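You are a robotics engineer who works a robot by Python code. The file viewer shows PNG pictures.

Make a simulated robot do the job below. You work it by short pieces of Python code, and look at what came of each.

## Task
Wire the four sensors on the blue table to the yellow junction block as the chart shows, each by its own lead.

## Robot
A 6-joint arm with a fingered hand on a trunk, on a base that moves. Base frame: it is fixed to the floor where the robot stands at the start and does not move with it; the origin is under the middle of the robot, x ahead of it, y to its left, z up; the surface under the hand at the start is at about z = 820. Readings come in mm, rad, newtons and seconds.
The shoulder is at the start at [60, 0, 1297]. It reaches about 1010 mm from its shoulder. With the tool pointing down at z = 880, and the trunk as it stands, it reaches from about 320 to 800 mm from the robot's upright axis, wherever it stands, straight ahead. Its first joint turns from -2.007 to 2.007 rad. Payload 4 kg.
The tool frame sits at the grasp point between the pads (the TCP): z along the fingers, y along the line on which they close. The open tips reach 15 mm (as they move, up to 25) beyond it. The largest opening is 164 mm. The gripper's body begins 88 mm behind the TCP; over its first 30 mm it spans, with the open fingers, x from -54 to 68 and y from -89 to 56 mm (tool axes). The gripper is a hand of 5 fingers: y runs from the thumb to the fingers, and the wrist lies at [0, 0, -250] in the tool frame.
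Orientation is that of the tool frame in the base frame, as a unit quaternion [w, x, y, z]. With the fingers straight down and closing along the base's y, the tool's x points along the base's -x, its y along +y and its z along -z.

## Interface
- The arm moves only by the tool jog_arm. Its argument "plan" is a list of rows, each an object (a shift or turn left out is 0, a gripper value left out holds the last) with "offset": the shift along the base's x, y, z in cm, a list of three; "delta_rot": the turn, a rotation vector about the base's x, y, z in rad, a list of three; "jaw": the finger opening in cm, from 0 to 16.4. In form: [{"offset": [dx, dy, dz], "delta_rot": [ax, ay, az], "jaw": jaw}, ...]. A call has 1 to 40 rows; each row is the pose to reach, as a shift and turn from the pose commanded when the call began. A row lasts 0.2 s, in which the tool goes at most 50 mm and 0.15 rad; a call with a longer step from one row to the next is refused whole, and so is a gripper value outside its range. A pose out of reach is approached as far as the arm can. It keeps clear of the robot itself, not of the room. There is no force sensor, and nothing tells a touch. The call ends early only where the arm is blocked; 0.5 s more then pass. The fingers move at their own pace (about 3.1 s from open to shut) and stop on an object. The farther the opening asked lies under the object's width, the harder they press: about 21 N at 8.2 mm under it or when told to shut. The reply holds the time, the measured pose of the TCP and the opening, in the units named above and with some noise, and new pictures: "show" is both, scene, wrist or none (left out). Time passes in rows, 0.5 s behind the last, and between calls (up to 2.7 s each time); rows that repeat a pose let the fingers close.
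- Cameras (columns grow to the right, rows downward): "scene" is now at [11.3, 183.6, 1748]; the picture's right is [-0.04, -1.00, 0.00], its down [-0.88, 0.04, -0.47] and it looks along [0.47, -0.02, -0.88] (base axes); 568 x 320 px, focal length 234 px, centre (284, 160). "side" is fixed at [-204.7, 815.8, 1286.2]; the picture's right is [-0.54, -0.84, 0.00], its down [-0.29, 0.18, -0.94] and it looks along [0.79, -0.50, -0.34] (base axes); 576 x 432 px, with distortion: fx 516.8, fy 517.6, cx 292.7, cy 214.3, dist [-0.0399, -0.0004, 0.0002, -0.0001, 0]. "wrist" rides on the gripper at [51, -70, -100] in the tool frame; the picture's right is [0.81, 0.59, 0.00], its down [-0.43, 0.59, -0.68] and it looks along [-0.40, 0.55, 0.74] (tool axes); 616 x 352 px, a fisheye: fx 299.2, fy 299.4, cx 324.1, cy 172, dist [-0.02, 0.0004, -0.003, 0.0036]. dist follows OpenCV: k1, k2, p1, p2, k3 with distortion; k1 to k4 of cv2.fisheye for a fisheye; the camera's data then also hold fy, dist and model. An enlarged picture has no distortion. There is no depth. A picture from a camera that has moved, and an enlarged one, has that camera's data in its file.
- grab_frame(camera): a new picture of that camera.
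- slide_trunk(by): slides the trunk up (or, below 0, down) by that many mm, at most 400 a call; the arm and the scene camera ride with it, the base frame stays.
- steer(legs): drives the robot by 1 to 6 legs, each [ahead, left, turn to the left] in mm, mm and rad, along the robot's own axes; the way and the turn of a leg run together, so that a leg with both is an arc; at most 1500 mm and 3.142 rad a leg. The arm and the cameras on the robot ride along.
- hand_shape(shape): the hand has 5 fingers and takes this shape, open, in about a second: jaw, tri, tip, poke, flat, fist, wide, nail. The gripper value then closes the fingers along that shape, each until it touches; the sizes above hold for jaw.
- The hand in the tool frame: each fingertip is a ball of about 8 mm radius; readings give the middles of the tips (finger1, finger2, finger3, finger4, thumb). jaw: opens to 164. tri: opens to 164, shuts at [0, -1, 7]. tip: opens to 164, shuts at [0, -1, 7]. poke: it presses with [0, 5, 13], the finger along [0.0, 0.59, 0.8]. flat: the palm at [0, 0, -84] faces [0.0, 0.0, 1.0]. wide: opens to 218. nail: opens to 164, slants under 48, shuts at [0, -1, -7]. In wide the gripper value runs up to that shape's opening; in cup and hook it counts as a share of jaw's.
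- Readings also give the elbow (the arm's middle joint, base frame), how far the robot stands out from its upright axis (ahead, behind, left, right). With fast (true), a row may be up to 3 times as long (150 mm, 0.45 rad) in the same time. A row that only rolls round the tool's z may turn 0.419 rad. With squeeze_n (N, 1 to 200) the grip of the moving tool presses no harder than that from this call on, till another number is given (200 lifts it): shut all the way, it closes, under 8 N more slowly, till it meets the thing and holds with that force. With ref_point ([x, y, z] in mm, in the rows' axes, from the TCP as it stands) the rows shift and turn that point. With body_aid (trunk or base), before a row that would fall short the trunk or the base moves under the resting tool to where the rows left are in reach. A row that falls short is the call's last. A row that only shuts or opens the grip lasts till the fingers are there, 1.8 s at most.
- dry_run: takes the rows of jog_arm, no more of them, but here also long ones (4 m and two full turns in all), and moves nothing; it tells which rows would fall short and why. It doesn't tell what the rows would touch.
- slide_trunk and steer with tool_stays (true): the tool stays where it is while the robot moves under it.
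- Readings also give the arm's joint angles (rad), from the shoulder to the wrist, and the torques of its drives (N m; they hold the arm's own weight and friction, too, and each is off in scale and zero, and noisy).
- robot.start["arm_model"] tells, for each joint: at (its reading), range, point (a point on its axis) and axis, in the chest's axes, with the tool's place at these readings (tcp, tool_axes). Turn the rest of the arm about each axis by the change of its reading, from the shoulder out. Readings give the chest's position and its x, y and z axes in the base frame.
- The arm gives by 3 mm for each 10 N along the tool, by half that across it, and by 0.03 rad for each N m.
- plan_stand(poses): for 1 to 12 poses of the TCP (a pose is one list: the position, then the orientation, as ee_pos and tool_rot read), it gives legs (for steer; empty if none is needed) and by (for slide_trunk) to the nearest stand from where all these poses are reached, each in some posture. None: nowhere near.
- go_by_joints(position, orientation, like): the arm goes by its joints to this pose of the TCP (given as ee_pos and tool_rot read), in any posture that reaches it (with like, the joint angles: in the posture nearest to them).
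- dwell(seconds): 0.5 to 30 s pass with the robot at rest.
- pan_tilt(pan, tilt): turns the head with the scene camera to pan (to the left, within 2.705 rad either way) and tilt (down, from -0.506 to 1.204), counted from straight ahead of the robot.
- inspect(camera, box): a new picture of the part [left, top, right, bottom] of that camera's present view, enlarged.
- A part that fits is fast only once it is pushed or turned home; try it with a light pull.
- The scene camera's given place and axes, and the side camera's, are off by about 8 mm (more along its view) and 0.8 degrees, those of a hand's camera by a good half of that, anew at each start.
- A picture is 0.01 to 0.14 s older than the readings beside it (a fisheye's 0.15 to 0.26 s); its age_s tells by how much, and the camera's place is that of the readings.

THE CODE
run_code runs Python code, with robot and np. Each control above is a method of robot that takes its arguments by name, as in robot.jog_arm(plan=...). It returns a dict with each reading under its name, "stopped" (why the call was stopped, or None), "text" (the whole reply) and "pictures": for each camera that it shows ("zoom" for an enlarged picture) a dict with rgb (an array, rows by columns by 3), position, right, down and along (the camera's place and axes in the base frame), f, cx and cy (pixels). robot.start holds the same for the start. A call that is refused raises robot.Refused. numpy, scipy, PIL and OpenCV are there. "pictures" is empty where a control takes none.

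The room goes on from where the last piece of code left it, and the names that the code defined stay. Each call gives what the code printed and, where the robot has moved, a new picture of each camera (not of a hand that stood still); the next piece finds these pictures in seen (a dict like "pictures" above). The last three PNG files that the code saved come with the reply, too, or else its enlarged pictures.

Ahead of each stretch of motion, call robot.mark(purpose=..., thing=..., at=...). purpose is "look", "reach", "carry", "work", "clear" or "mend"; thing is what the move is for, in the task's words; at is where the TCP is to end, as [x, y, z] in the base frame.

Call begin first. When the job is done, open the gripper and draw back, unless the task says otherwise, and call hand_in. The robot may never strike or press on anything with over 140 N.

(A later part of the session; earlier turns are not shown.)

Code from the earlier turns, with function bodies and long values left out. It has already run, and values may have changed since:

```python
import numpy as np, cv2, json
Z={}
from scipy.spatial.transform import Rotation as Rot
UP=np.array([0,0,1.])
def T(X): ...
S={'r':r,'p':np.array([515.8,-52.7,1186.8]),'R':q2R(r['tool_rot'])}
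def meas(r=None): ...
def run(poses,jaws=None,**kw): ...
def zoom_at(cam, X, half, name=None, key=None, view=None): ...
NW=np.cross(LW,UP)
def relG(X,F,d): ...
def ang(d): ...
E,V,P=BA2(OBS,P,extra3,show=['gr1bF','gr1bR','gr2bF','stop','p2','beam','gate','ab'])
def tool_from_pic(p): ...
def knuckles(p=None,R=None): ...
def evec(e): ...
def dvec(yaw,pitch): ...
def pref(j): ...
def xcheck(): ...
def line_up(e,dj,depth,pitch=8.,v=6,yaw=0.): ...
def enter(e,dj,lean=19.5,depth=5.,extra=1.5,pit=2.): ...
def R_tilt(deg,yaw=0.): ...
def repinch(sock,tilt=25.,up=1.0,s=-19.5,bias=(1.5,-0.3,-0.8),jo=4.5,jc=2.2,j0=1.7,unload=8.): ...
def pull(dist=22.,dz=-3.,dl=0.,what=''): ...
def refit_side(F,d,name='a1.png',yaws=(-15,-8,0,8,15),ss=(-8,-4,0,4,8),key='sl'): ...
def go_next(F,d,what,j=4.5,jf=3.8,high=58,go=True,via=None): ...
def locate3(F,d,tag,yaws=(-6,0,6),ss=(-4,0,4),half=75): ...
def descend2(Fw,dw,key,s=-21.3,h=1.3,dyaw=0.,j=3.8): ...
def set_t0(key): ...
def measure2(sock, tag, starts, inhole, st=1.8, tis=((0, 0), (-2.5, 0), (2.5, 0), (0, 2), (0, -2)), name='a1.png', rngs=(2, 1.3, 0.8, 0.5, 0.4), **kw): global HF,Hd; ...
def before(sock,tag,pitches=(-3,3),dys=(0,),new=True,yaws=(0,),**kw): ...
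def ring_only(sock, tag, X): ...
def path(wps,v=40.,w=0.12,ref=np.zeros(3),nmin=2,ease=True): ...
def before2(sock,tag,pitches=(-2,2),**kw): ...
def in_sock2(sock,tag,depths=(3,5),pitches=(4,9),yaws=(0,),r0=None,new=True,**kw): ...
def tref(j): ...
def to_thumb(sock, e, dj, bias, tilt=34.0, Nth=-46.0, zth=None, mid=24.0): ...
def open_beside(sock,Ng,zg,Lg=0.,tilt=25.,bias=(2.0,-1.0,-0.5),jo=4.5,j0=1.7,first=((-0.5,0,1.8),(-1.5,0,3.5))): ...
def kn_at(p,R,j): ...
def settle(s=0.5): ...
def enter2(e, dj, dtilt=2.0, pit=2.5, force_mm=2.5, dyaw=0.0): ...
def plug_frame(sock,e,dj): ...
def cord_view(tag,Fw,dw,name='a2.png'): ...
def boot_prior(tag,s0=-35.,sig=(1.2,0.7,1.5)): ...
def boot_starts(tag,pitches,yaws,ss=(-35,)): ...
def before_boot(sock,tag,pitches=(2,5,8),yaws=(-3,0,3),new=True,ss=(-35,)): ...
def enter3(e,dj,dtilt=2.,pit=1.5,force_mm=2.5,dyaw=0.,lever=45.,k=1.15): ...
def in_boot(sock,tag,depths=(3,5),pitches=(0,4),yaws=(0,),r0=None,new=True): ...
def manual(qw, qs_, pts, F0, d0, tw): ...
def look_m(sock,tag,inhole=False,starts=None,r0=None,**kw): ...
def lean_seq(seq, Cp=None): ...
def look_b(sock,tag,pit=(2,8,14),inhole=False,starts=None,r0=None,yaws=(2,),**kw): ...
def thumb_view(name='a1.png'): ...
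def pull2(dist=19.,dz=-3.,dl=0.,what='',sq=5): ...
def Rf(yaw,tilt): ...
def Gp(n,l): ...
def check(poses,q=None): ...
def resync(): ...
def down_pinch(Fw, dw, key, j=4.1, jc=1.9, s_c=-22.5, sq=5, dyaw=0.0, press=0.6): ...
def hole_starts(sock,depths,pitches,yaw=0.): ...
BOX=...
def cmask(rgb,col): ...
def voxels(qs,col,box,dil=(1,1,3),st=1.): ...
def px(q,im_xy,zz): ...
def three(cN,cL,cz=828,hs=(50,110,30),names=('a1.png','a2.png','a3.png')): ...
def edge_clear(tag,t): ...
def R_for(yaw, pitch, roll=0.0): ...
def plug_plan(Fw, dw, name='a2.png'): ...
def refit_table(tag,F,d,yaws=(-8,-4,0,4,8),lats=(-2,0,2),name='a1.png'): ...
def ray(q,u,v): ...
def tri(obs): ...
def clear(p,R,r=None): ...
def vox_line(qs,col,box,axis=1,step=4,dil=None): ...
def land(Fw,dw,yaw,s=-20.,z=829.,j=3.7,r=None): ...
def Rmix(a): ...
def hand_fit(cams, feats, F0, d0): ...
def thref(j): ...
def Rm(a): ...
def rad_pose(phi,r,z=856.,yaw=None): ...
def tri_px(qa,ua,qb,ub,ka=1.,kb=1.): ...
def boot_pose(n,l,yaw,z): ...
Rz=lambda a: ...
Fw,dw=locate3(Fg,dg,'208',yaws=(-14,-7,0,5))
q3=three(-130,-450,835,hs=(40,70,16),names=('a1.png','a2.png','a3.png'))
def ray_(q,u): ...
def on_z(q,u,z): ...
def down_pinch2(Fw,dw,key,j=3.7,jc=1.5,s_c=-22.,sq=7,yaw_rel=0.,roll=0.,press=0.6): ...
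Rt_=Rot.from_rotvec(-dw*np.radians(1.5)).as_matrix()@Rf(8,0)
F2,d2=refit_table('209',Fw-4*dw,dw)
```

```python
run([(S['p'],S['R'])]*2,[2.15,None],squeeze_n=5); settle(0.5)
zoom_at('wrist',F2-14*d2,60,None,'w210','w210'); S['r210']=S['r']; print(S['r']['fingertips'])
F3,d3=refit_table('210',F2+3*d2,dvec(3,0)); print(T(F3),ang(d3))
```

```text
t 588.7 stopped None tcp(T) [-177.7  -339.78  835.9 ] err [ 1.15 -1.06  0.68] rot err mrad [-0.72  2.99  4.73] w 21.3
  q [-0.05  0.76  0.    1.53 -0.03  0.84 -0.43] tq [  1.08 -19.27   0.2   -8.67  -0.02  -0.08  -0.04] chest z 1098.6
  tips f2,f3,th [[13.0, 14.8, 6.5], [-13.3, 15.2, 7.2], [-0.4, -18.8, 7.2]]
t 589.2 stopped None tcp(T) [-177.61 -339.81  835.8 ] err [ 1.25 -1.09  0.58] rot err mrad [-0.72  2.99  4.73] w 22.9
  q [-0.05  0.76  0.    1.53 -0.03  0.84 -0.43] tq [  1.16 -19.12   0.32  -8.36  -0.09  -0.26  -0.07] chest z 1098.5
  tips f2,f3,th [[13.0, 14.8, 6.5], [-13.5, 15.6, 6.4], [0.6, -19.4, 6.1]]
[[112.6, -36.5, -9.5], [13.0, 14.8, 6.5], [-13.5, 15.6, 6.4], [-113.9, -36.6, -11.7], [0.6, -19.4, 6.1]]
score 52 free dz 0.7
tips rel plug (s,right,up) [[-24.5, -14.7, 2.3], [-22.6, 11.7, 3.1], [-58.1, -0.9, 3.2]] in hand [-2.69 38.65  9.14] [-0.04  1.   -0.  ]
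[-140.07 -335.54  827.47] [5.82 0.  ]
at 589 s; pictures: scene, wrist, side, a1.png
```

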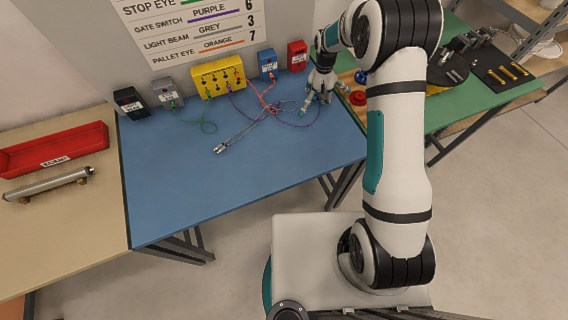

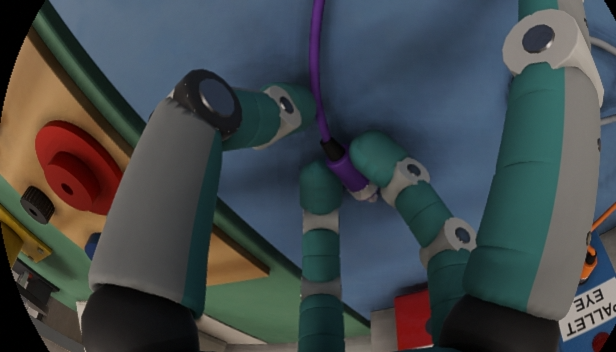

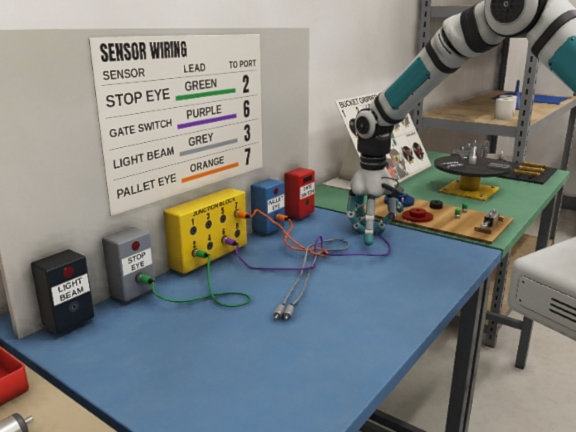

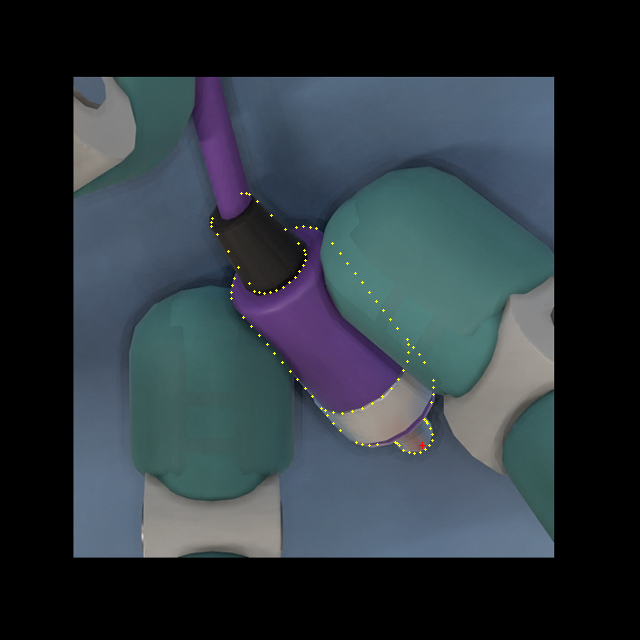

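```python
HF=np.array([-1.5,38.6,8.6]); Hd=np.array([-0.04,1.,0.]); Hd/=np.linalg.norm(Hd)
ref=HF+10*Hd; R0=S['R'].copy(); X0=S['p']+R0@ref
Rp=R_for(0,8.); Xp=P['gate']+evec((-8,0,0.))-evec((1.3,-0.3,-0.3))
def Rmix(a): return Rot.from_rotvec(Rot.from_matrix(Rp@R0.T).as_rotvec()*a).as_matrix()@R0
poses=path([(X0+evec((3,0,9)),R0),(X0+evec((35,1,26)),Rmix(0.35)),(Xp+evec((-22,0,-2)),Rmix(0.9)),(Xp,Rp)],v=13,w=0.05,ref=ref)
check(poses); print(len(poses),min((clear(*q_) for q_ in poses),key=lambda a:a[1]),knuckles(*poses[-1]),BOX['gate'])
robot.mark(purpose='carry',thing='purple plug to the gate switch',at=poses[-1][0].tolist())
run(poses); settle(0.5); S['free']=S['r']
e,dj,t=look_m('gate','211',st=1.3); print(edge_clear('211',t))
```

```text
14 rows; q min [-0.1   0.76  0.    1.12 -0.03  0.85 -0.42] max [-0.06  0.95  0.    1.52  0.05  0.94 -0.33] step [0.   0.02 0.   0.04 0.01 0.01 0.01]
14 ('gate', 13.5) [-13.36 -21.62 -32.69] ((0, 50), (-367, -295), (820, 925))
t 592.5 stopped None tcp(T) [ -57.78 -330.84  870.2 ] err [1.37 0.1  2.46] rot err mrad [-8.4   4.47  5.75] w 22.8
  q [-0.1   0.94  0.    1.11  0.04  0.95 -0.33] tq [  1.92 -23.7    0.1  -10.13   0.05  -0.11  -0.12] chest z 1098.5
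  tips f2,f3,th [[11.7, 14.7, 7.3], [-12.2, 15.4, 7.0], [0.6, -19.4, 6.1]]
t 593.1 stopped None tcp(T) [ -57.78 -330.84  870.1 ] err [1.37 0.1  2.36] rot err mrad [-8.4   4.47  5.75] w 21.9
  q [-0.1   0.94  0.    1.12  0.04  0.95 -0.33] tq [  1.65 -24.1    0.11 -10.21  -0.02  -0.24  -0.11] chest z 1098.5
  tips f2,f3,th [[11.7, 14.7, 7.3], [-12.2, 15.4, 7.0], [0.6, -19.4, 6.1]]
ring [932.8   -1.75  -0.85]
score 72.6 tip-socket [-8.41 -0.64 -0.14] yaw,pitch [1.48 7.47] shift [-0.68 -1.39 -1.26]
score 67.1 tip-socket [-5.83 -1.92 -1.7 ] yaw,pitch [1.   8.87] shift [ 0.13 -1.69 -1.76]
in hand [-1.88 37.79  8.8 ] [-0.02  1.    0.  ] tips rel plug [[-23.4, -13.1, 1.3], [-22.2, 10.8, 1.8], [-57.2, -1.3, 2.6]]
knuckles [-12.08 -20.34 -31.16] tilt 8.0 true-cmd [ 1.66 -1.    0.23]
('gate', 12.2)
at 593 s; pictures: scene, wrist, side, a1.png
```

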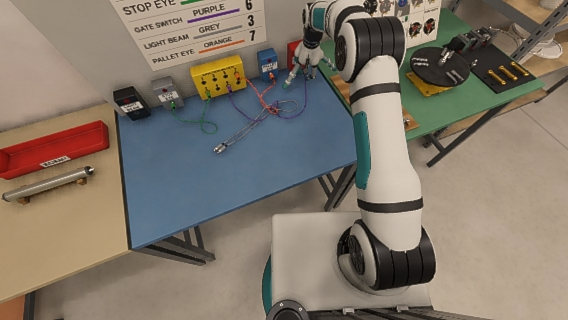

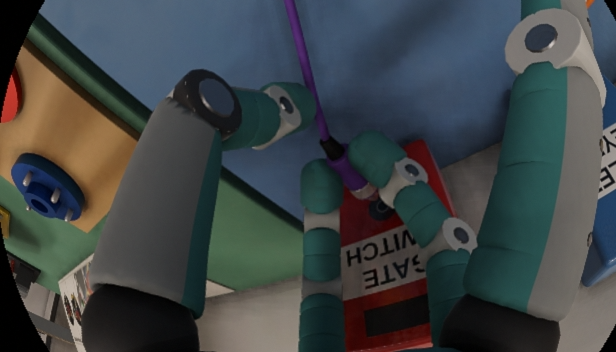

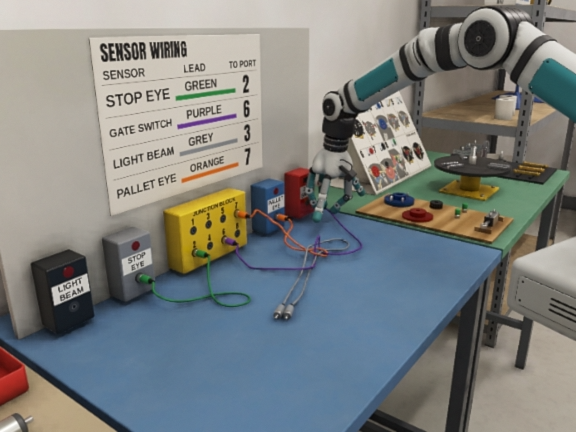

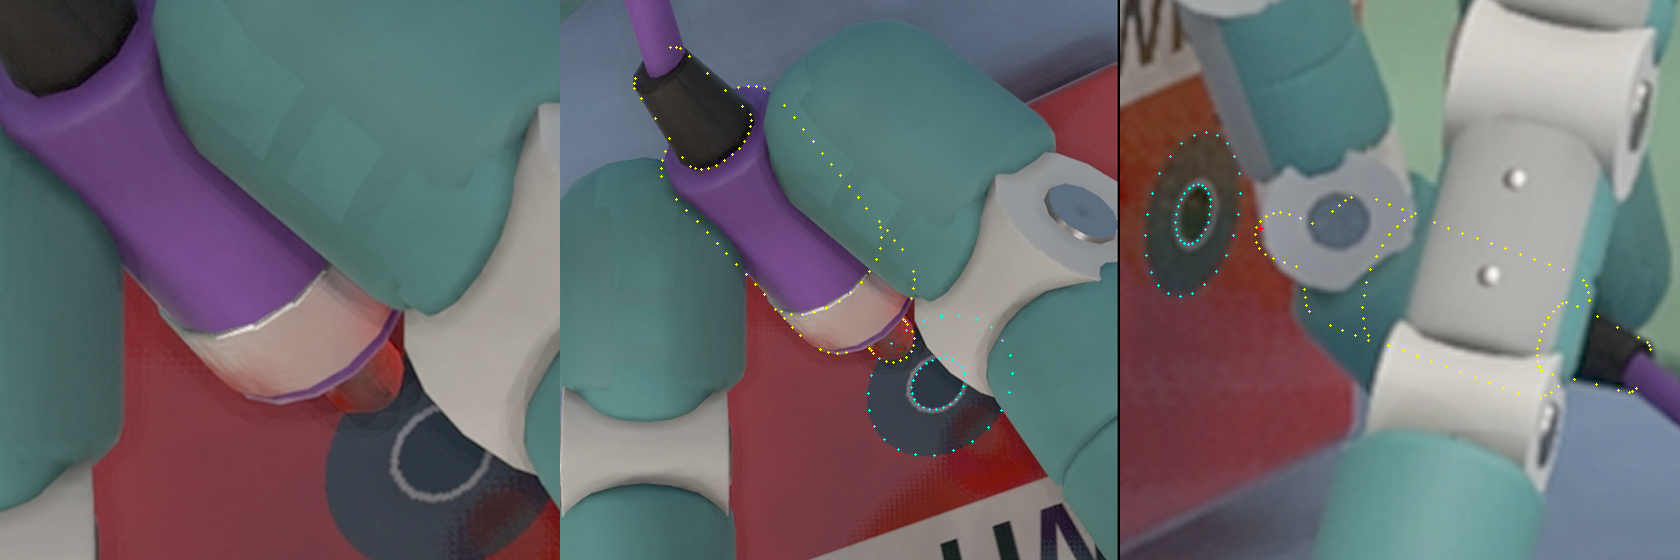

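```python
line_up(e,dj,-1.5,pitch=8.,v=3,yaw=1.0); settle(0.5); S['free']=S['r']
e,dj,t=look_m('gate','212',st=1.3); print(edge_clear('212',t))
```

```text
knuckles [ -7.99 -15.61 -26.02]
t 594.6 stopped None tcp(T) [ -52.19 -328.8   868.  ] err [0.07 1.09 0.57] rot err mrad [-3.76  6.2   4.53] w 22.5
  q [-0.1   0.95  0.    1.09  0.04  0.95 -0.33] tq [  1.87 -24.53   0.04  -9.33  -0.03  -0.34   0.  ] chest z 1098.5
  tips f2,f3,th [[11.7, 14.7, 7.3], [-12.2, 15.4, 7.0], [0.6, -19.4, 6.1]]
t 595.1 stopped None tcp(T) [ -51.89 -329.13  868.1 ] err [0.37 0.76 0.67] rot err mrad [-3.76  6.2   4.53] w 22.5
  q [-0.1   0.96  0.    1.09  0.04  0.95 -0.33] tq [  1.26 -24.6    0.04 -10.36  -0.02  -0.36  -0.06] chest z 1098.5
  tips f2,f3,th [[11.7, 14.7, 7.3], [-12.2, 15.4, 7.0], [0.6, -19.4, 6.1]]
ring [922.76  -0.1    1.25]
score 67.3 tip-socket [-1.57  0.03  1.34] yaw,pitch [0.57 9.1 ] shift [-0.51 -0.34  1.86]
in hand [-2.35 38.57  9.36] [-0.03  1.   -0.02] tips rel plug [[-24.2, -13.4, 2.5], [-22.9, 10.4, 2.8], [-58.0, -1.4, 4.3]]
knuckles [ -6.75 -14.66 -25.25] tilt 8.5 true-cmd [ 0.75 -0.41  1.86]
('gate', 6.8)
at 595 s; pictures: scene, wrist, side, a1.png
```

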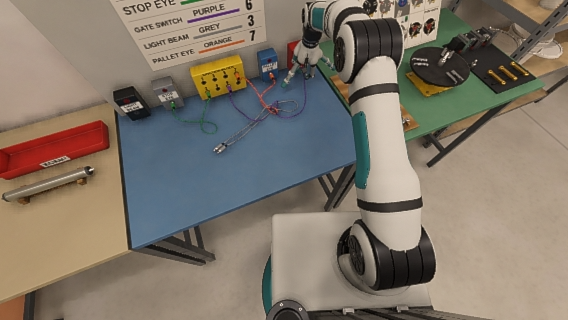

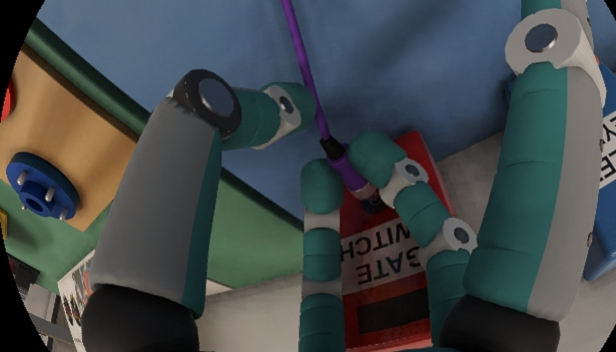

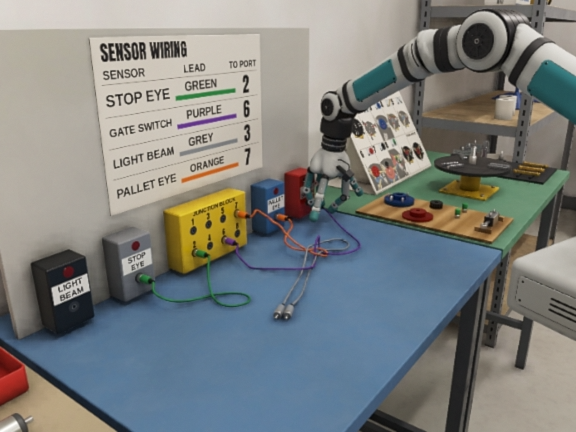

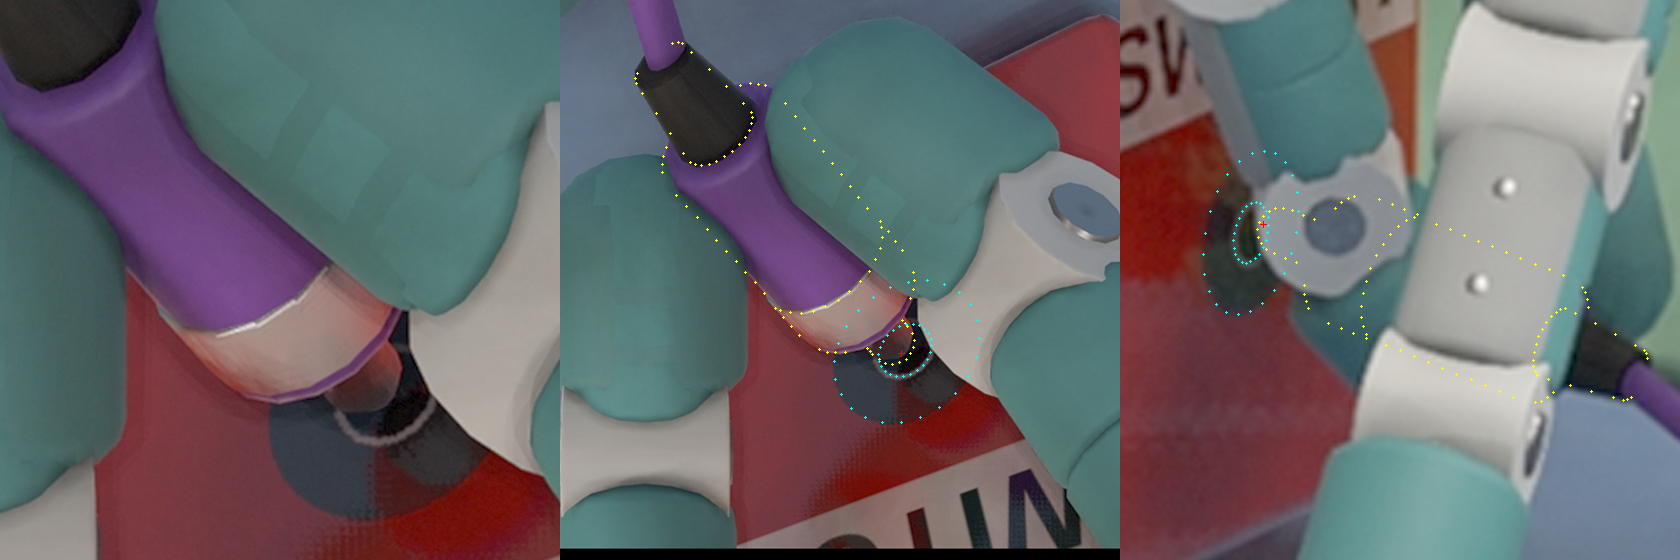

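```python
poses=lean_seq([(0.6,0,-0.6,0,0),(1.8,0,-0.6,0,0),(3.0,0,-0.5,0,0),(4.0,0,-0.2,0,0),(4.8,0,0.2,0,0)],Cp=HF-23.5*Hd)
robot.mark(purpose='work',thing='purple plug into the gate switch',at=poses[-1][0].tolist())
run(poses); settle(0.5)
e,dj,t=look_m('gate','213',False,None,r0=S['free'],st=1.3); print(edge_clear('213',t))
```

```text
5 rows; q min [-0.1   0.96  0.    1.07  0.05  0.94 -0.32] max [-0.1   0.98  0.    1.09  0.05  0.95 -0.32] step [0.   0.   0.   0.01 0.   0.   0.  ]
knuckle change [np.float64(0.6), np.float64(1.8), np.float64(3.0), np.float64(4.0), np.float64(4.8)]
t 596.6 stopped None tcp(T) [ -48.07 -329.51  866.3 ] err [-0.62  0.38 -1.33] rot err mrad [-3.76  6.2   4.53] w 22.1
  q [-0.1   0.97  0.    1.07  0.04  0.96 -0.32] tq [  1.3  -24.43   0.07 -11.04   0.19  -0.53  -0.16] chest z 1098.5
  tips f2,f3,th [[11.7, 14.7, 7.3], [-12.2, 15.4, 7.0], [0.6, -19.4, 6.1]]
t 597.1 stopped None tcp(T) [ -47.98 -329.55  866.5 ] err [-0.52  0.34 -1.13] rot err mrad [-3.76  6.2   4.53] w 22.4
  q [-0.1   0.97  0.    1.07  0.04  0.96 -0.32] tq [  0.93 -25.3    0.25 -11.16   0.21  -0.69  -0.05] chest z 1098.5
  tips f2,f3,th [[11.7, 14.7, 7.3], [-11.3, 15.0, 7.4], [0.6, -19.4, 6.1]]
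ring [893.89   0.05   0.5 ]
score 70.2 tip-socket [ 1.87 -0.17 -0.02] yaw,pitch [-0.04  9.02] shift [ 0.22 -0.42  0.55]
in hand [-2.05 37.31  8.24] [-0.04  1.   -0.02] tips rel plug [[-23.1, -12.9, 1.3], [-21.9, 10.1, 1.2], [-56.7, -0.6, 3.1]]
knuckles [ -2.71 -10.48 -20.77] tilt 8.5 true-cmd [ 0.8  -0.77 -0.63]
force [1.37 0.38 0.67]
('gate', 2.8)
at 597 s; pictures: scene, wrist, side, a1.png
```

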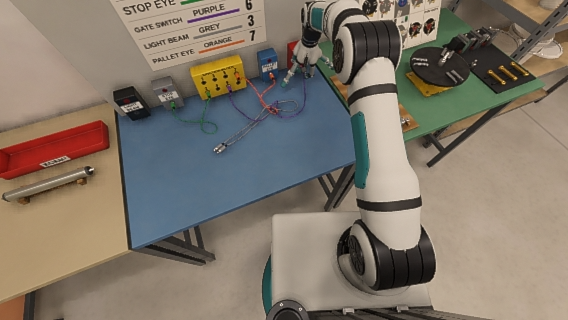

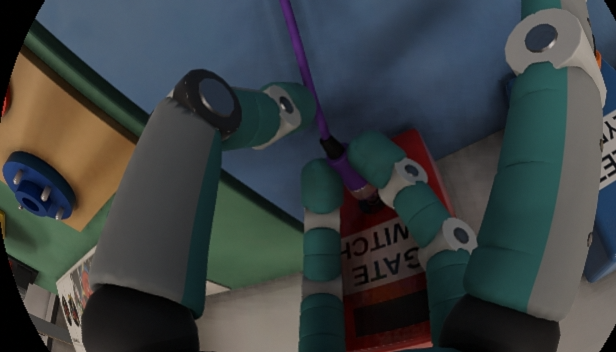

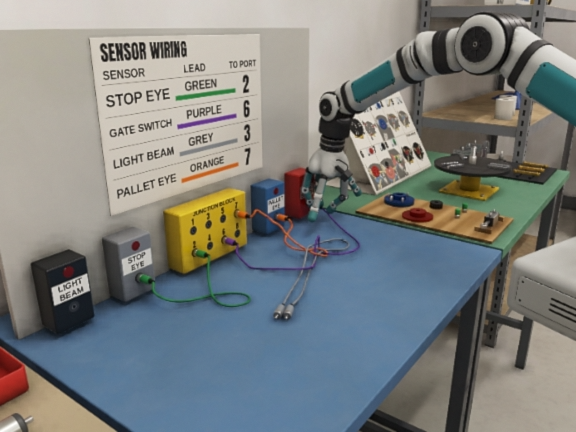

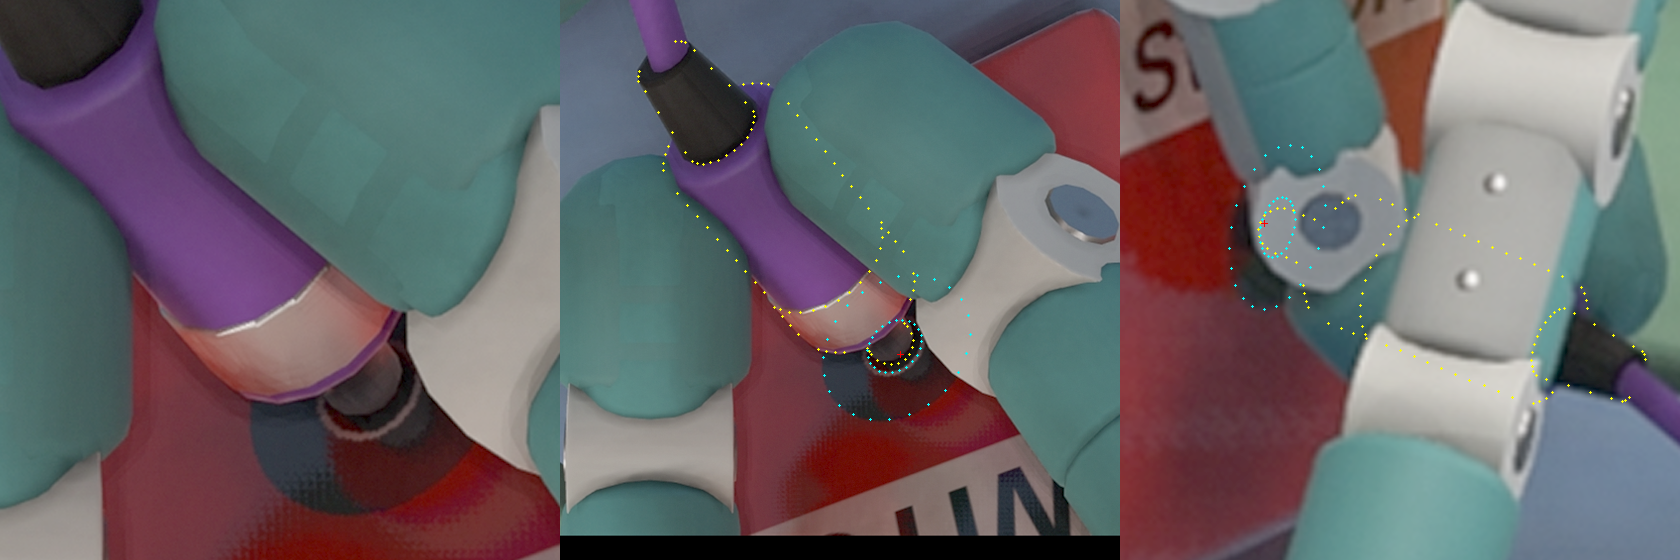

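```python
poses=lean_seq([(0.1,0,0.8,0.4,0),(0.3,0,1.7,1.0,0),(0.6,0,2.6,1.7,0),(0.9,0,3.4,2.3,0),(1.2,0,3.9,2.7,0)],Cp=HF-22.5*Hd)
run(poses); settle(0.5)
e,dj,t=look_m('gate','214',True,hole_starts('gate',(2,3.5),(1,5,9,13),0),r0=S['free'],slat=0.4,st=1.3); print(edge_clear('214',t))
```

```text
5 rows; q min [-0.1   0.94  0.    1.08  0.05  0.88 -0.33] max [-0.1   0.97  0.    1.13  0.06  0.94 -0.32] step [0.   0.01 0.   0.02 0.   0.02 0.  ]
knuckle change [np.float64(-0.3), np.float64(-0.6), np.float64(-0.9), np.float64(-1.2), np.float64(-1.2)]
t 598.6 stopped None tcp(T) [ -45.99 -329.66  872.5 ] err [0.54 0.23 1.73] rot err mrad [0.15 5.24 2.63] w 22.1
  q [-0.1   0.94  0.    1.13  0.07  0.89 -0.34] tq [  0.94 -25.59  -0.21 -11.78   0.34  -1.18  -0.1 ] chest z 1098.5
  tips f2,f3,th [[11.0, 15.4, 5.9], [-11.2, 15.3, 5.6], [0.0, -19.1, 6.8]]
t 599.1 stopped None tcp(T) [ -45.95 -330.11  872.  ] err [ 0.59 -0.22  1.23] rot err mrad [0.15 5.24 2.63] w 21.2
  q [-0.1   0.94  0.    1.13  0.07  0.89 -0.34] tq [  1.55 -25.56  -0.2  -11.29   0.23  -1.19  -0.05] chest z 1098.5
  tips f2,f3,th [[10.6, 15.1, 7.4], [-11.7, 14.5, 7.0], [0.0, -19.1, 6.8]]
ring [731.46  -0.85  -0.55]
score 62.3 tip-socket [ 3.32 -0.11 -0.15] yaw,pitch [1.2  3.83] shift [-0.27 -0.95 -0.84]
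score 51.2 tip-socket [ 3.79 -0.63 -0.12] yaw,pitch [0.61 6.46] shift [-2.9   0.07  0.78]
score 42.0 tip-socket [ 3.82 -0.85  0.55] yaw,pitch [-0.76  7.71] shift [ 0.89 -1.4  -1.56]
in hand [-1.57 36.41 12.39] [-0.01  0.99  0.12] tips rel plug [[-21.9, -11.9, 2.3], [-22.3, 10.4, 2.7], [-55.8, -0.8, -1.3]]
knuckles [ -3.54 -10.02 -19.73] tilt 11.2 true-cmd [ 1.26 -1.31 -0.63]
force [ 3.25 -0.59 -0.27]
('gate', 3.6)
at 599 s; pictures: scene, wrist, side, a1.png
```

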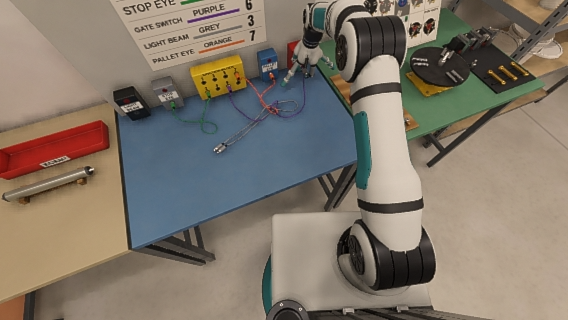

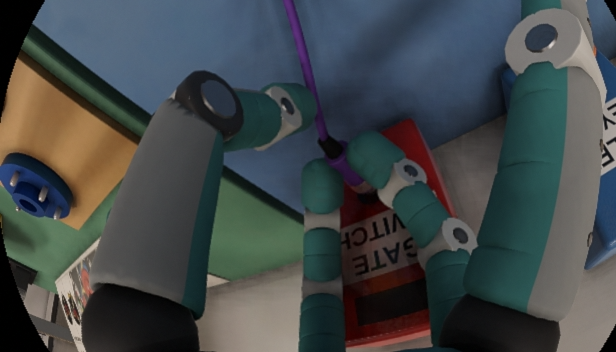

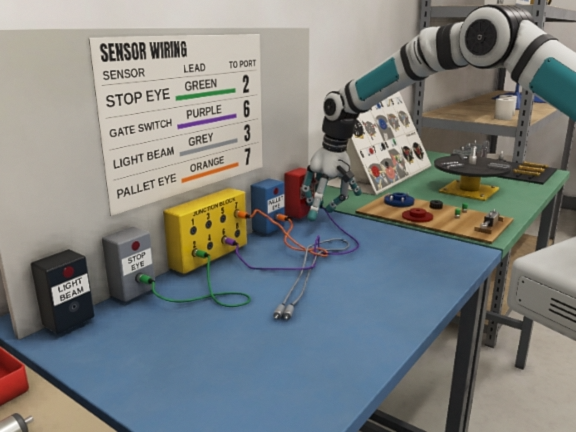

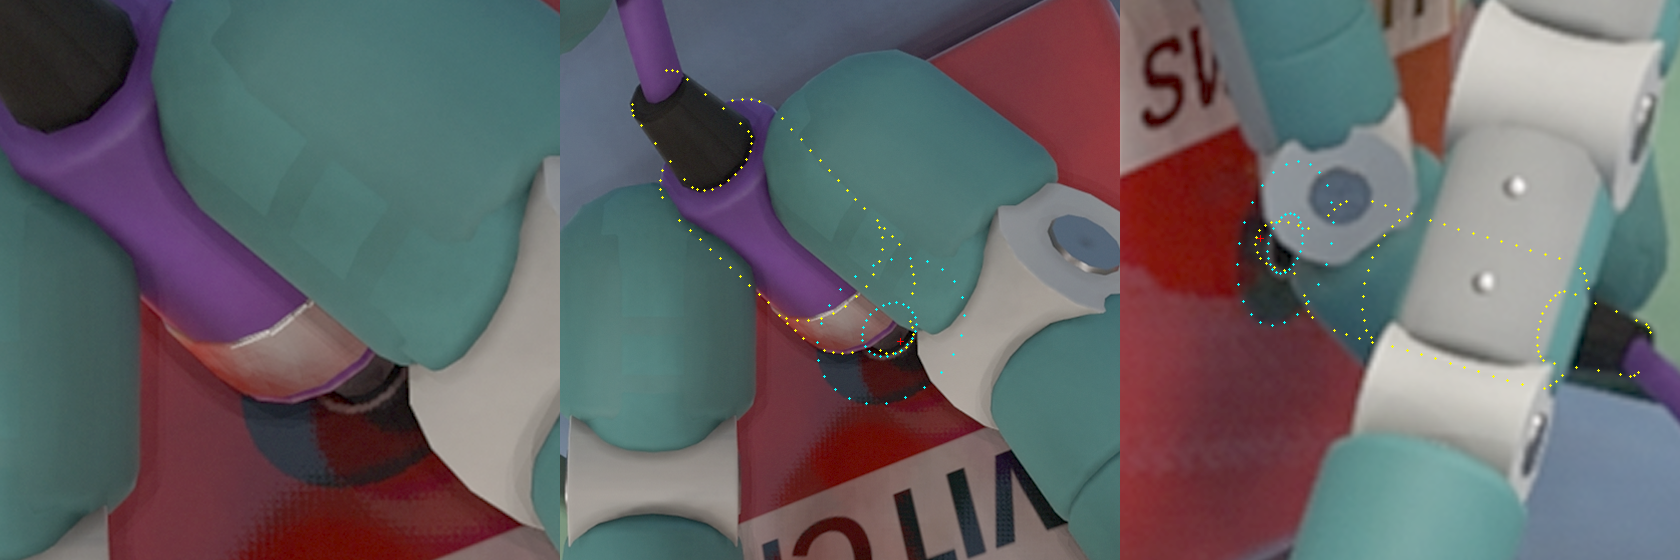

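```python
poses=lean_seq([(0.0,0.1,0.4,1.5,0),(0.1,0.2,0.9,3.3,0),(0.2,0.3,1.4,5.2,0),(0.3,0.4,1.8,7.0,0)],Cp=HF-22*Hd)
run(poses); settle(0.5)
e,dj,t=look_m('gate','215',True,hole_starts('gate',(2.5,4),(-1,3,7,12),0),r0=S['free'],slat=0.4,st=1.3); print(edge_clear('215',t))
```

```text
4 rows; q min [-0.1   0.87  0.    1.16  0.08  0.69 -0.4 ] max [-0.09  0.92  0.    1.29  0.13  0.84 -0.35] step [0.   0.02 0.   0.04 0.02 0.05 0.02]
knuckle change [np.float64(-1.4), np.float64(-3.0), np.float64(-4.7), np.float64(-6.3)]
t 600.5 stopped None tcp(T) [ -47.75 -330.06  869.7 ] err [-0.82 -0.57 -0.85] rot err mrad [-6.1   4.61  3.57] w 21.3
  q [-0.09  0.86  0.    1.29  0.13  0.69 -0.4 ] tq [  0.61 -25.08  -0.12 -11.97   0.29  -1.14  -0.01] chest z 1098.5
  tips f2,f3,th [[11.7, 16.5, 7.1], [-11.7, 14.5, 7.0], [-0.6, -18.1, 6.5]]
t 601.0 stopped None tcp(T) [ -47.68 -329.88  869.9 ] err [-0.75 -0.39 -0.65] rot err mrad [-6.46  7.61  2.  ] w 20.6
  q [-0.09  0.86  0.    1.29  0.13  0.69 -0.4 ] tq [  0.46 -24.51   0.5  -11.91   0.22  -1.01  -0.07] chest z 1098.5
  tips f2,f3,th [[11.7, 16.5, 7.1], [-11.7, 14.5, 7.0], [1.2, -18.8, 6.0]]
ring [701.18  -0.4    0.35]
score 56.3 tip-socket [2.22 0.07 0.17] yaw,pitch [-1.05  1.75] shift [ 0.32 -0.69 -0.15]
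score 52.6 tip-socket [ 3.71 -0.16 -0.18] yaw,pitch [-0.62  2.35] shift [ 1.77 -1.21 -0.87]
score 44.6 tip-socket [ 1.16  1.54 -0.04] yaw,pitch [ 2.45 -3.3 ] shift [ 0.82 -0.86 -0.37]
in hand [-2.05 34.78 16.  ] [-0.05  0.96  0.28] tips rel plug [[-20.7, -12.8, 3.3], [-21.5, 10.7, 3.2], [-54.4, -0.5, -5.2]]
knuckles [-10.33 -12.44 -19.22] tilt 18.2 true-cmd [ 0.6  -0.52 -0.36]
force [ 3.36  0.34 -0.33]
('gate', 10.4)
at 601 s; pictures: scene, wrist, side, a1.png
```

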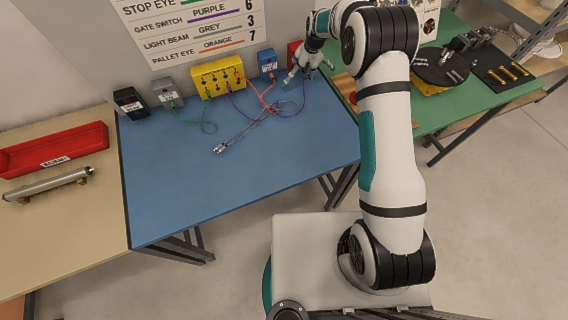

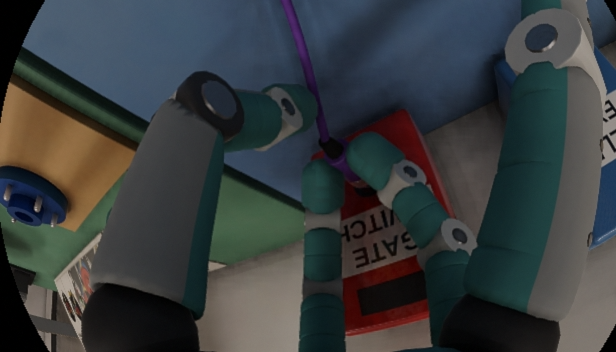

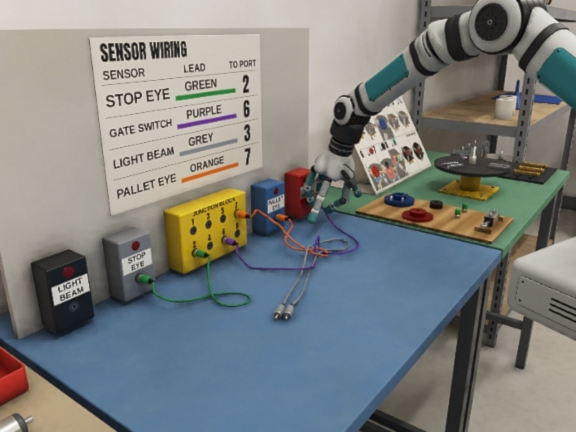

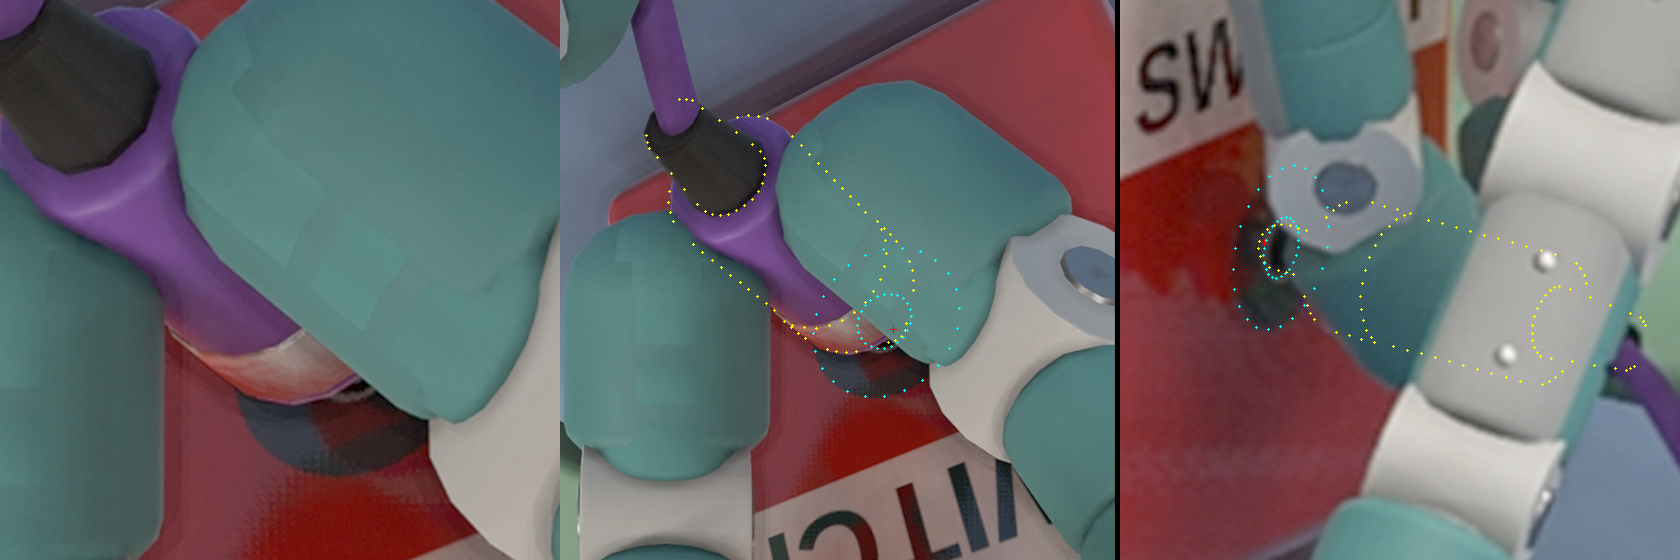

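```python
poses=lean_seq([(1.6,0,0.0,0,0),(3.3,0,0.1,0,0),(4.8,0,0.3,0,0),(6.0,0,0.6,0,0),(7.0,0,0.9,0,0)],Cp=HF-22*Hd)
robot.mark(purpose='work',thing='press the purple plug home in the gate switch',at=(poses[-1][0]+10*NW).tolist())
run(poses,[1.7]+[None]*4,squeeze_n=12); settle(0.5)
pt,Rt=meas(); d0=dvec(0,2); HF=Rt.T@(P['gate']+4*NW-10*d0-pt); Hd=Rt.T@d0
e,dj,t=look_m('gate','216',True,hole_starts('gate',(3,4.5,6),(-2,3,8),0),r0=S['free'],slat=0.4,st=1.3); print(edge_clear('216',t))
thumb_view('a2.png')
```

```text
5 rows; q min [-0.09  0.87  0.    1.25  0.13  0.69 -0.4 ] max [-0.09  0.88  0.    1.28  0.13  0.7  -0.39] step [0.   0.   0.   0.01 0.   0.   0.  ]
knuckle change [np.float64(1.6), np.float64(3.3), np.float64(4.8), np.float64(6.0), np.float64(7.0)]
t 602.5 stopped None tcp(T) [ -39.71 -330.02  872.8 ] err [ 0.22 -0.53  1.35] rot err mrad [-4.46  3.52  3.75] w 16.3
  q [-0.09  0.88  0.    1.25  0.13  0.71 -0.39] tq [  1.08 -24.39  -0.08 -11.34   0.2   -1.24  -0.03] chest z 1098.5
  tips f2,f3,th [[12.3, 12.7, 7.1], [-11.5, 12.5, 7.4], [0.1, -17.8, 7.5]]
t 603.0 stopped None tcp(T) [ -39.99 -329.91  872.5 ] err [-0.06 -0.43  1.05] rot err mrad [-6.1   4.61  3.57] w 17.4
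  q [-0.09  0.88  0.    1.25  0.13  0.71 -0.39] tq [  1.47 -24.11   0.4  -12.38   0.12  -1.42   0.05] chest z 1098.5
  tips f2,f3,th [[12.1, 14.3, 6.9], [-11.5, 14.0, 6.8], [-0.3, -16.9, 6.9]]
ring [739.19  -0.85   0.2 ]
score 67.9 tip-socket [ 3.65 -0.14 -0.13] yaw,pitch [-1.47  7.89] shift [ 0.45 -1.05 -0.48]
score 44.8 tip-socket [ 5.35  1.97 -0.96] yaw,pitch [ 0.56 -5.75] shift [ 0.46 -1.06 -0.5 ]
score 43.3 tip-socket [ 5.45  2.19 -0.68] yaw,pitch [ 1.12 -4.7 ] shift [-0.4  -0.75 -0.07]
in hand [-1.01 27.95 15.96] [-0.06  0.98  0.17] tips rel plug [[-15.8, -12.2, 6.5], [-14.7, 11.4, 6.7], [-45.7, 2.1, 1.2]]
knuckles [ -2.41  -5.2  -12.87] tilt 18.2 true-cmd [ 1.66 -1.56 -0.6 ]
force [ 4.93 -1.27 -1.23]
('gate', 2.5)
at 603 s; pictures: scene, wrist, side, a1.png, a2.png
```

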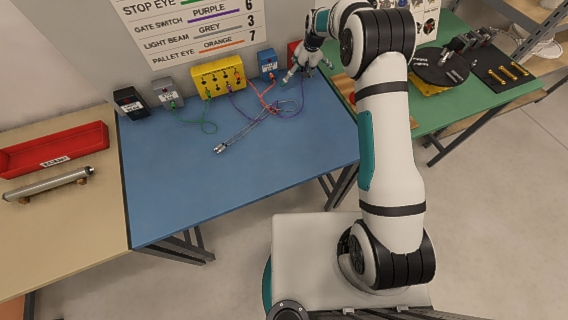

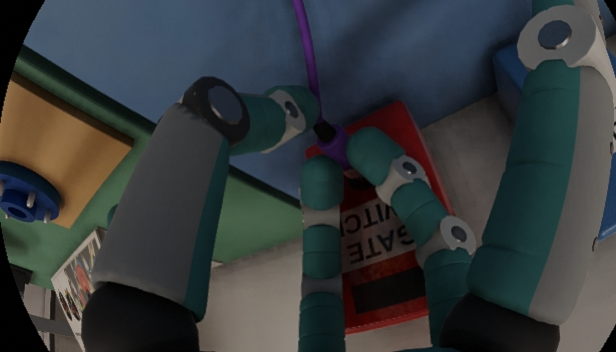

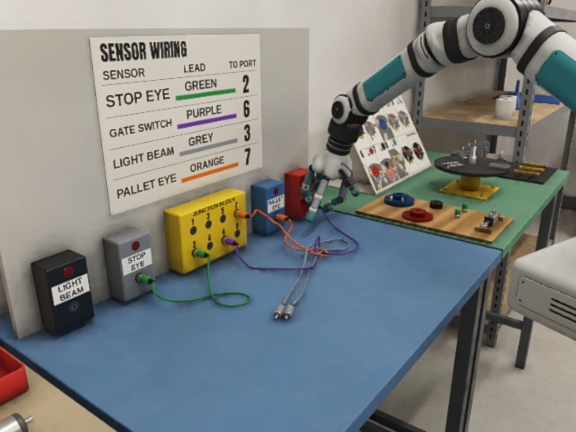

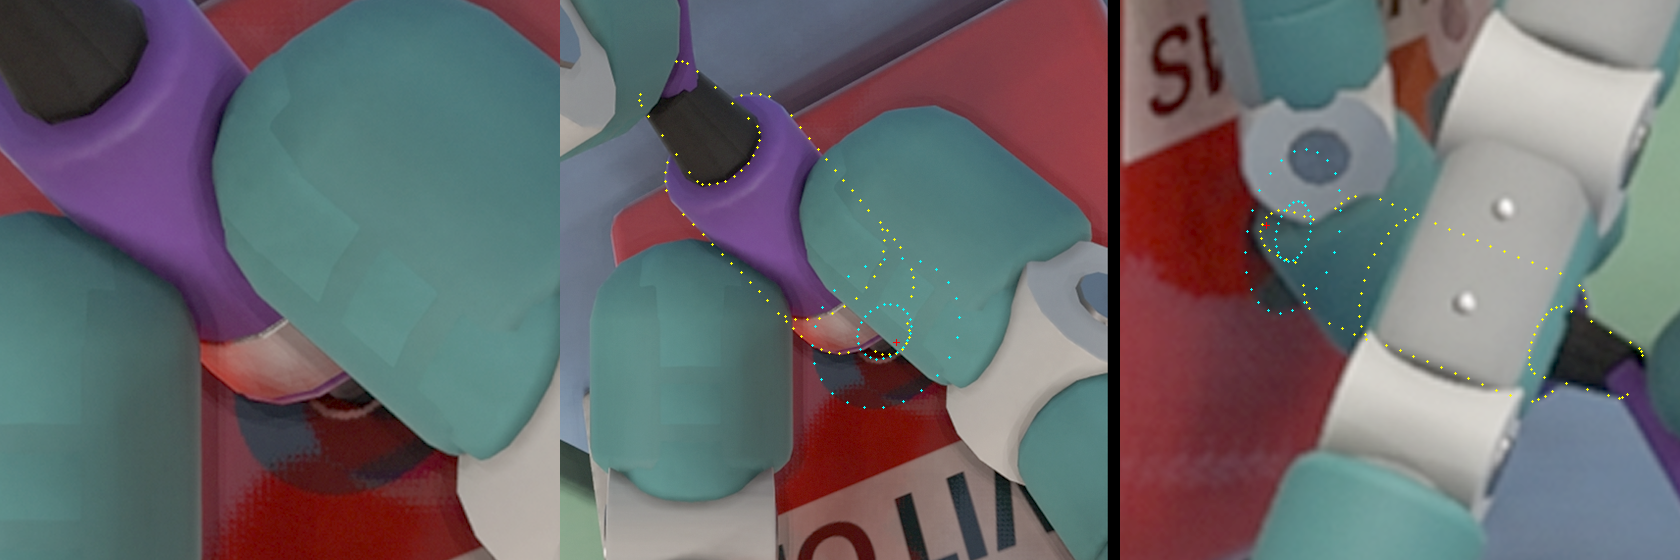

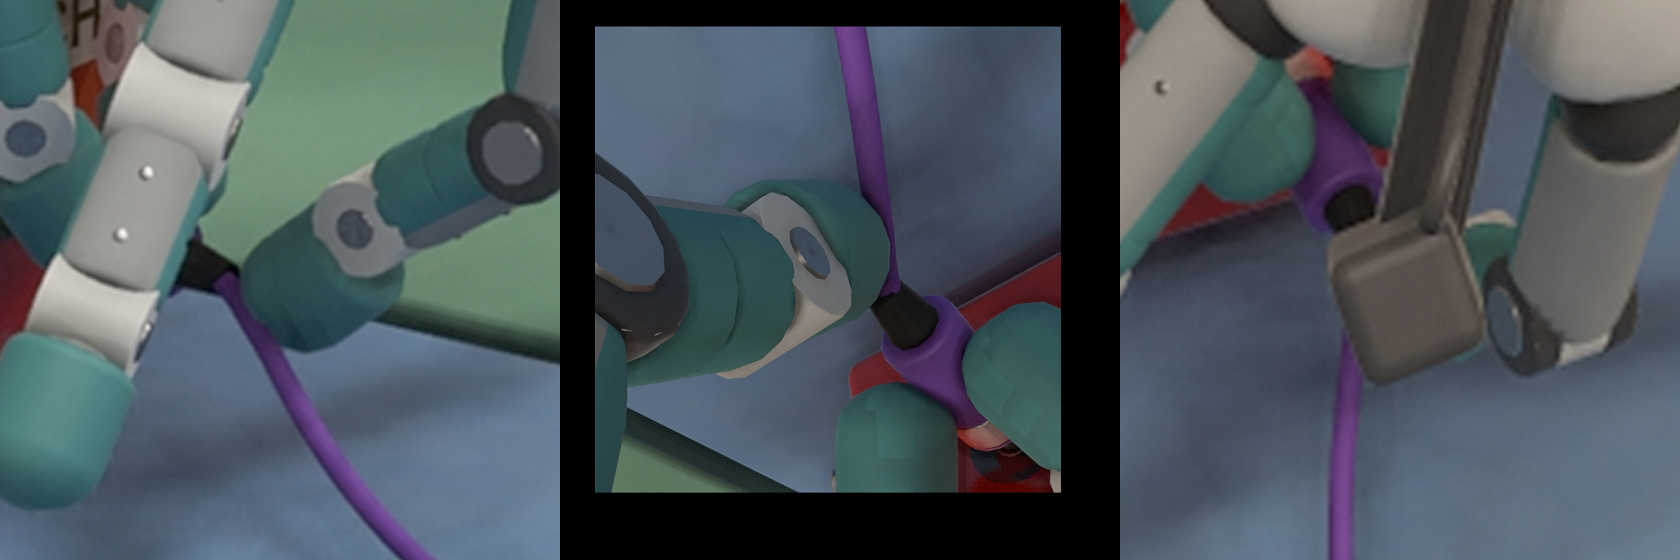

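```python
poses=lean_seq([(1.0,0,0.7,1.5,0),(2.1,0,1.6,3.2,0),(3.3,0,2.6,5,0),(4.5,0,3.6,6.8,0),(5.7,0,4.5,8.5,0),(6.8,0,5.1,10,0)],Cp=np.array([0,-17.,6.9]))
run(poses); settle(0.5)
pt,Rt=meas(); d0=dvec(0,0); HF=Rt.T@(P['gate']+6*NW-10*d0-pt); Hd=Rt.T@d0
e,dj,t=look_m('gate','217',True,hole_starts('gate',(4,6.5,9),(-4,0,5),-1),r0=S['free'],slat=0.4,st=1.3); print(edge_clear('217',t))
thumb_view('a2.png')
```

```text
6 rows; q min [-0.09  0.81  0.    1.28  0.15  0.46 -0.57] max [-0.07  0.87  0.    1.42  0.31  0.66 -0.41] step [0.   0.01 0.   0.03 0.04 0.04 0.04]
knuckle change [np.float64(-0.6), np.float64(-1.4), np.float64(-1.8), np.float64(-1.7), np.float64(-1.4), np.float64(-1.2)]
t 604.6 stopped None tcp(T) [ -36.07 -330.87  880.2 ] err [-0.67 -1.38  1.41] rot err mrad [-6.46  3.41  4.35] w 17.5
  q [-0.07  0.8   0.    1.42  0.3   0.46 -0.56] tq [  1.21 -23.17   0.52 -10.52   0.36  -1.24  -0.03] chest z 1098.5
  tips f2,f3,th [[9.8, 14.4, 5.7], [-8.1, 14.0, 5.9], [-0.8, -16.1, 5.7]]
t 605.2 stopped None tcp(T) [ -35.88 -330.94  880.3 ] err [-0.49 -1.45  1.51] rot err mrad [-6.46  3.41  4.35] w 17.6
  q [-0.07  0.8   0.    1.42  0.3   0.46 -0.56] tq [  0.1  -23.18   0.67 -11.03   0.25  -1.1   -0.11] chest z 1098.5
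  tips f2,f3,th [[10.1, 13.7, 6.4], [-8.1, 14.0, 5.9], [-0.8, -16.1, 5.7]]
ring [596.47  -3.1   -1.75]
score 54.8 tip-socket [ 4.46 -0.58  0.1 ] yaw,pitch [-5.21  6.3 ] shift [ 0.12 -0.37  0.59]
score 34.4 tip-socket [ 4.36 -0.13  0.41] yaw,pitch [-3.66  8.44] shift [-2.21 -0.83 -1.47]
score 31.9 tip-socket [7.92 1.3  1.96] yaw,pitch [ 0.77 10.72] shift [ 0.76 -0.68 -0.76]
in hand [ 0.02 17.68 27.09] [-0.12  0.92  0.37] tips rel plug [[-12.5, -8.8, 17.7], [-10.2, 9.3, 18.4], [-38.9, 5.6, 7.4]]
knuckles [-7.29 -4.59 -9.25] tilt 28.2 true-cmd [ 1.17 -1.95  1.57]
force [ 6.1   0.18 -3.71]
('gate', 4.7)
at 605 s; pictures: scene, wrist, side, a1.png, a2.png
```

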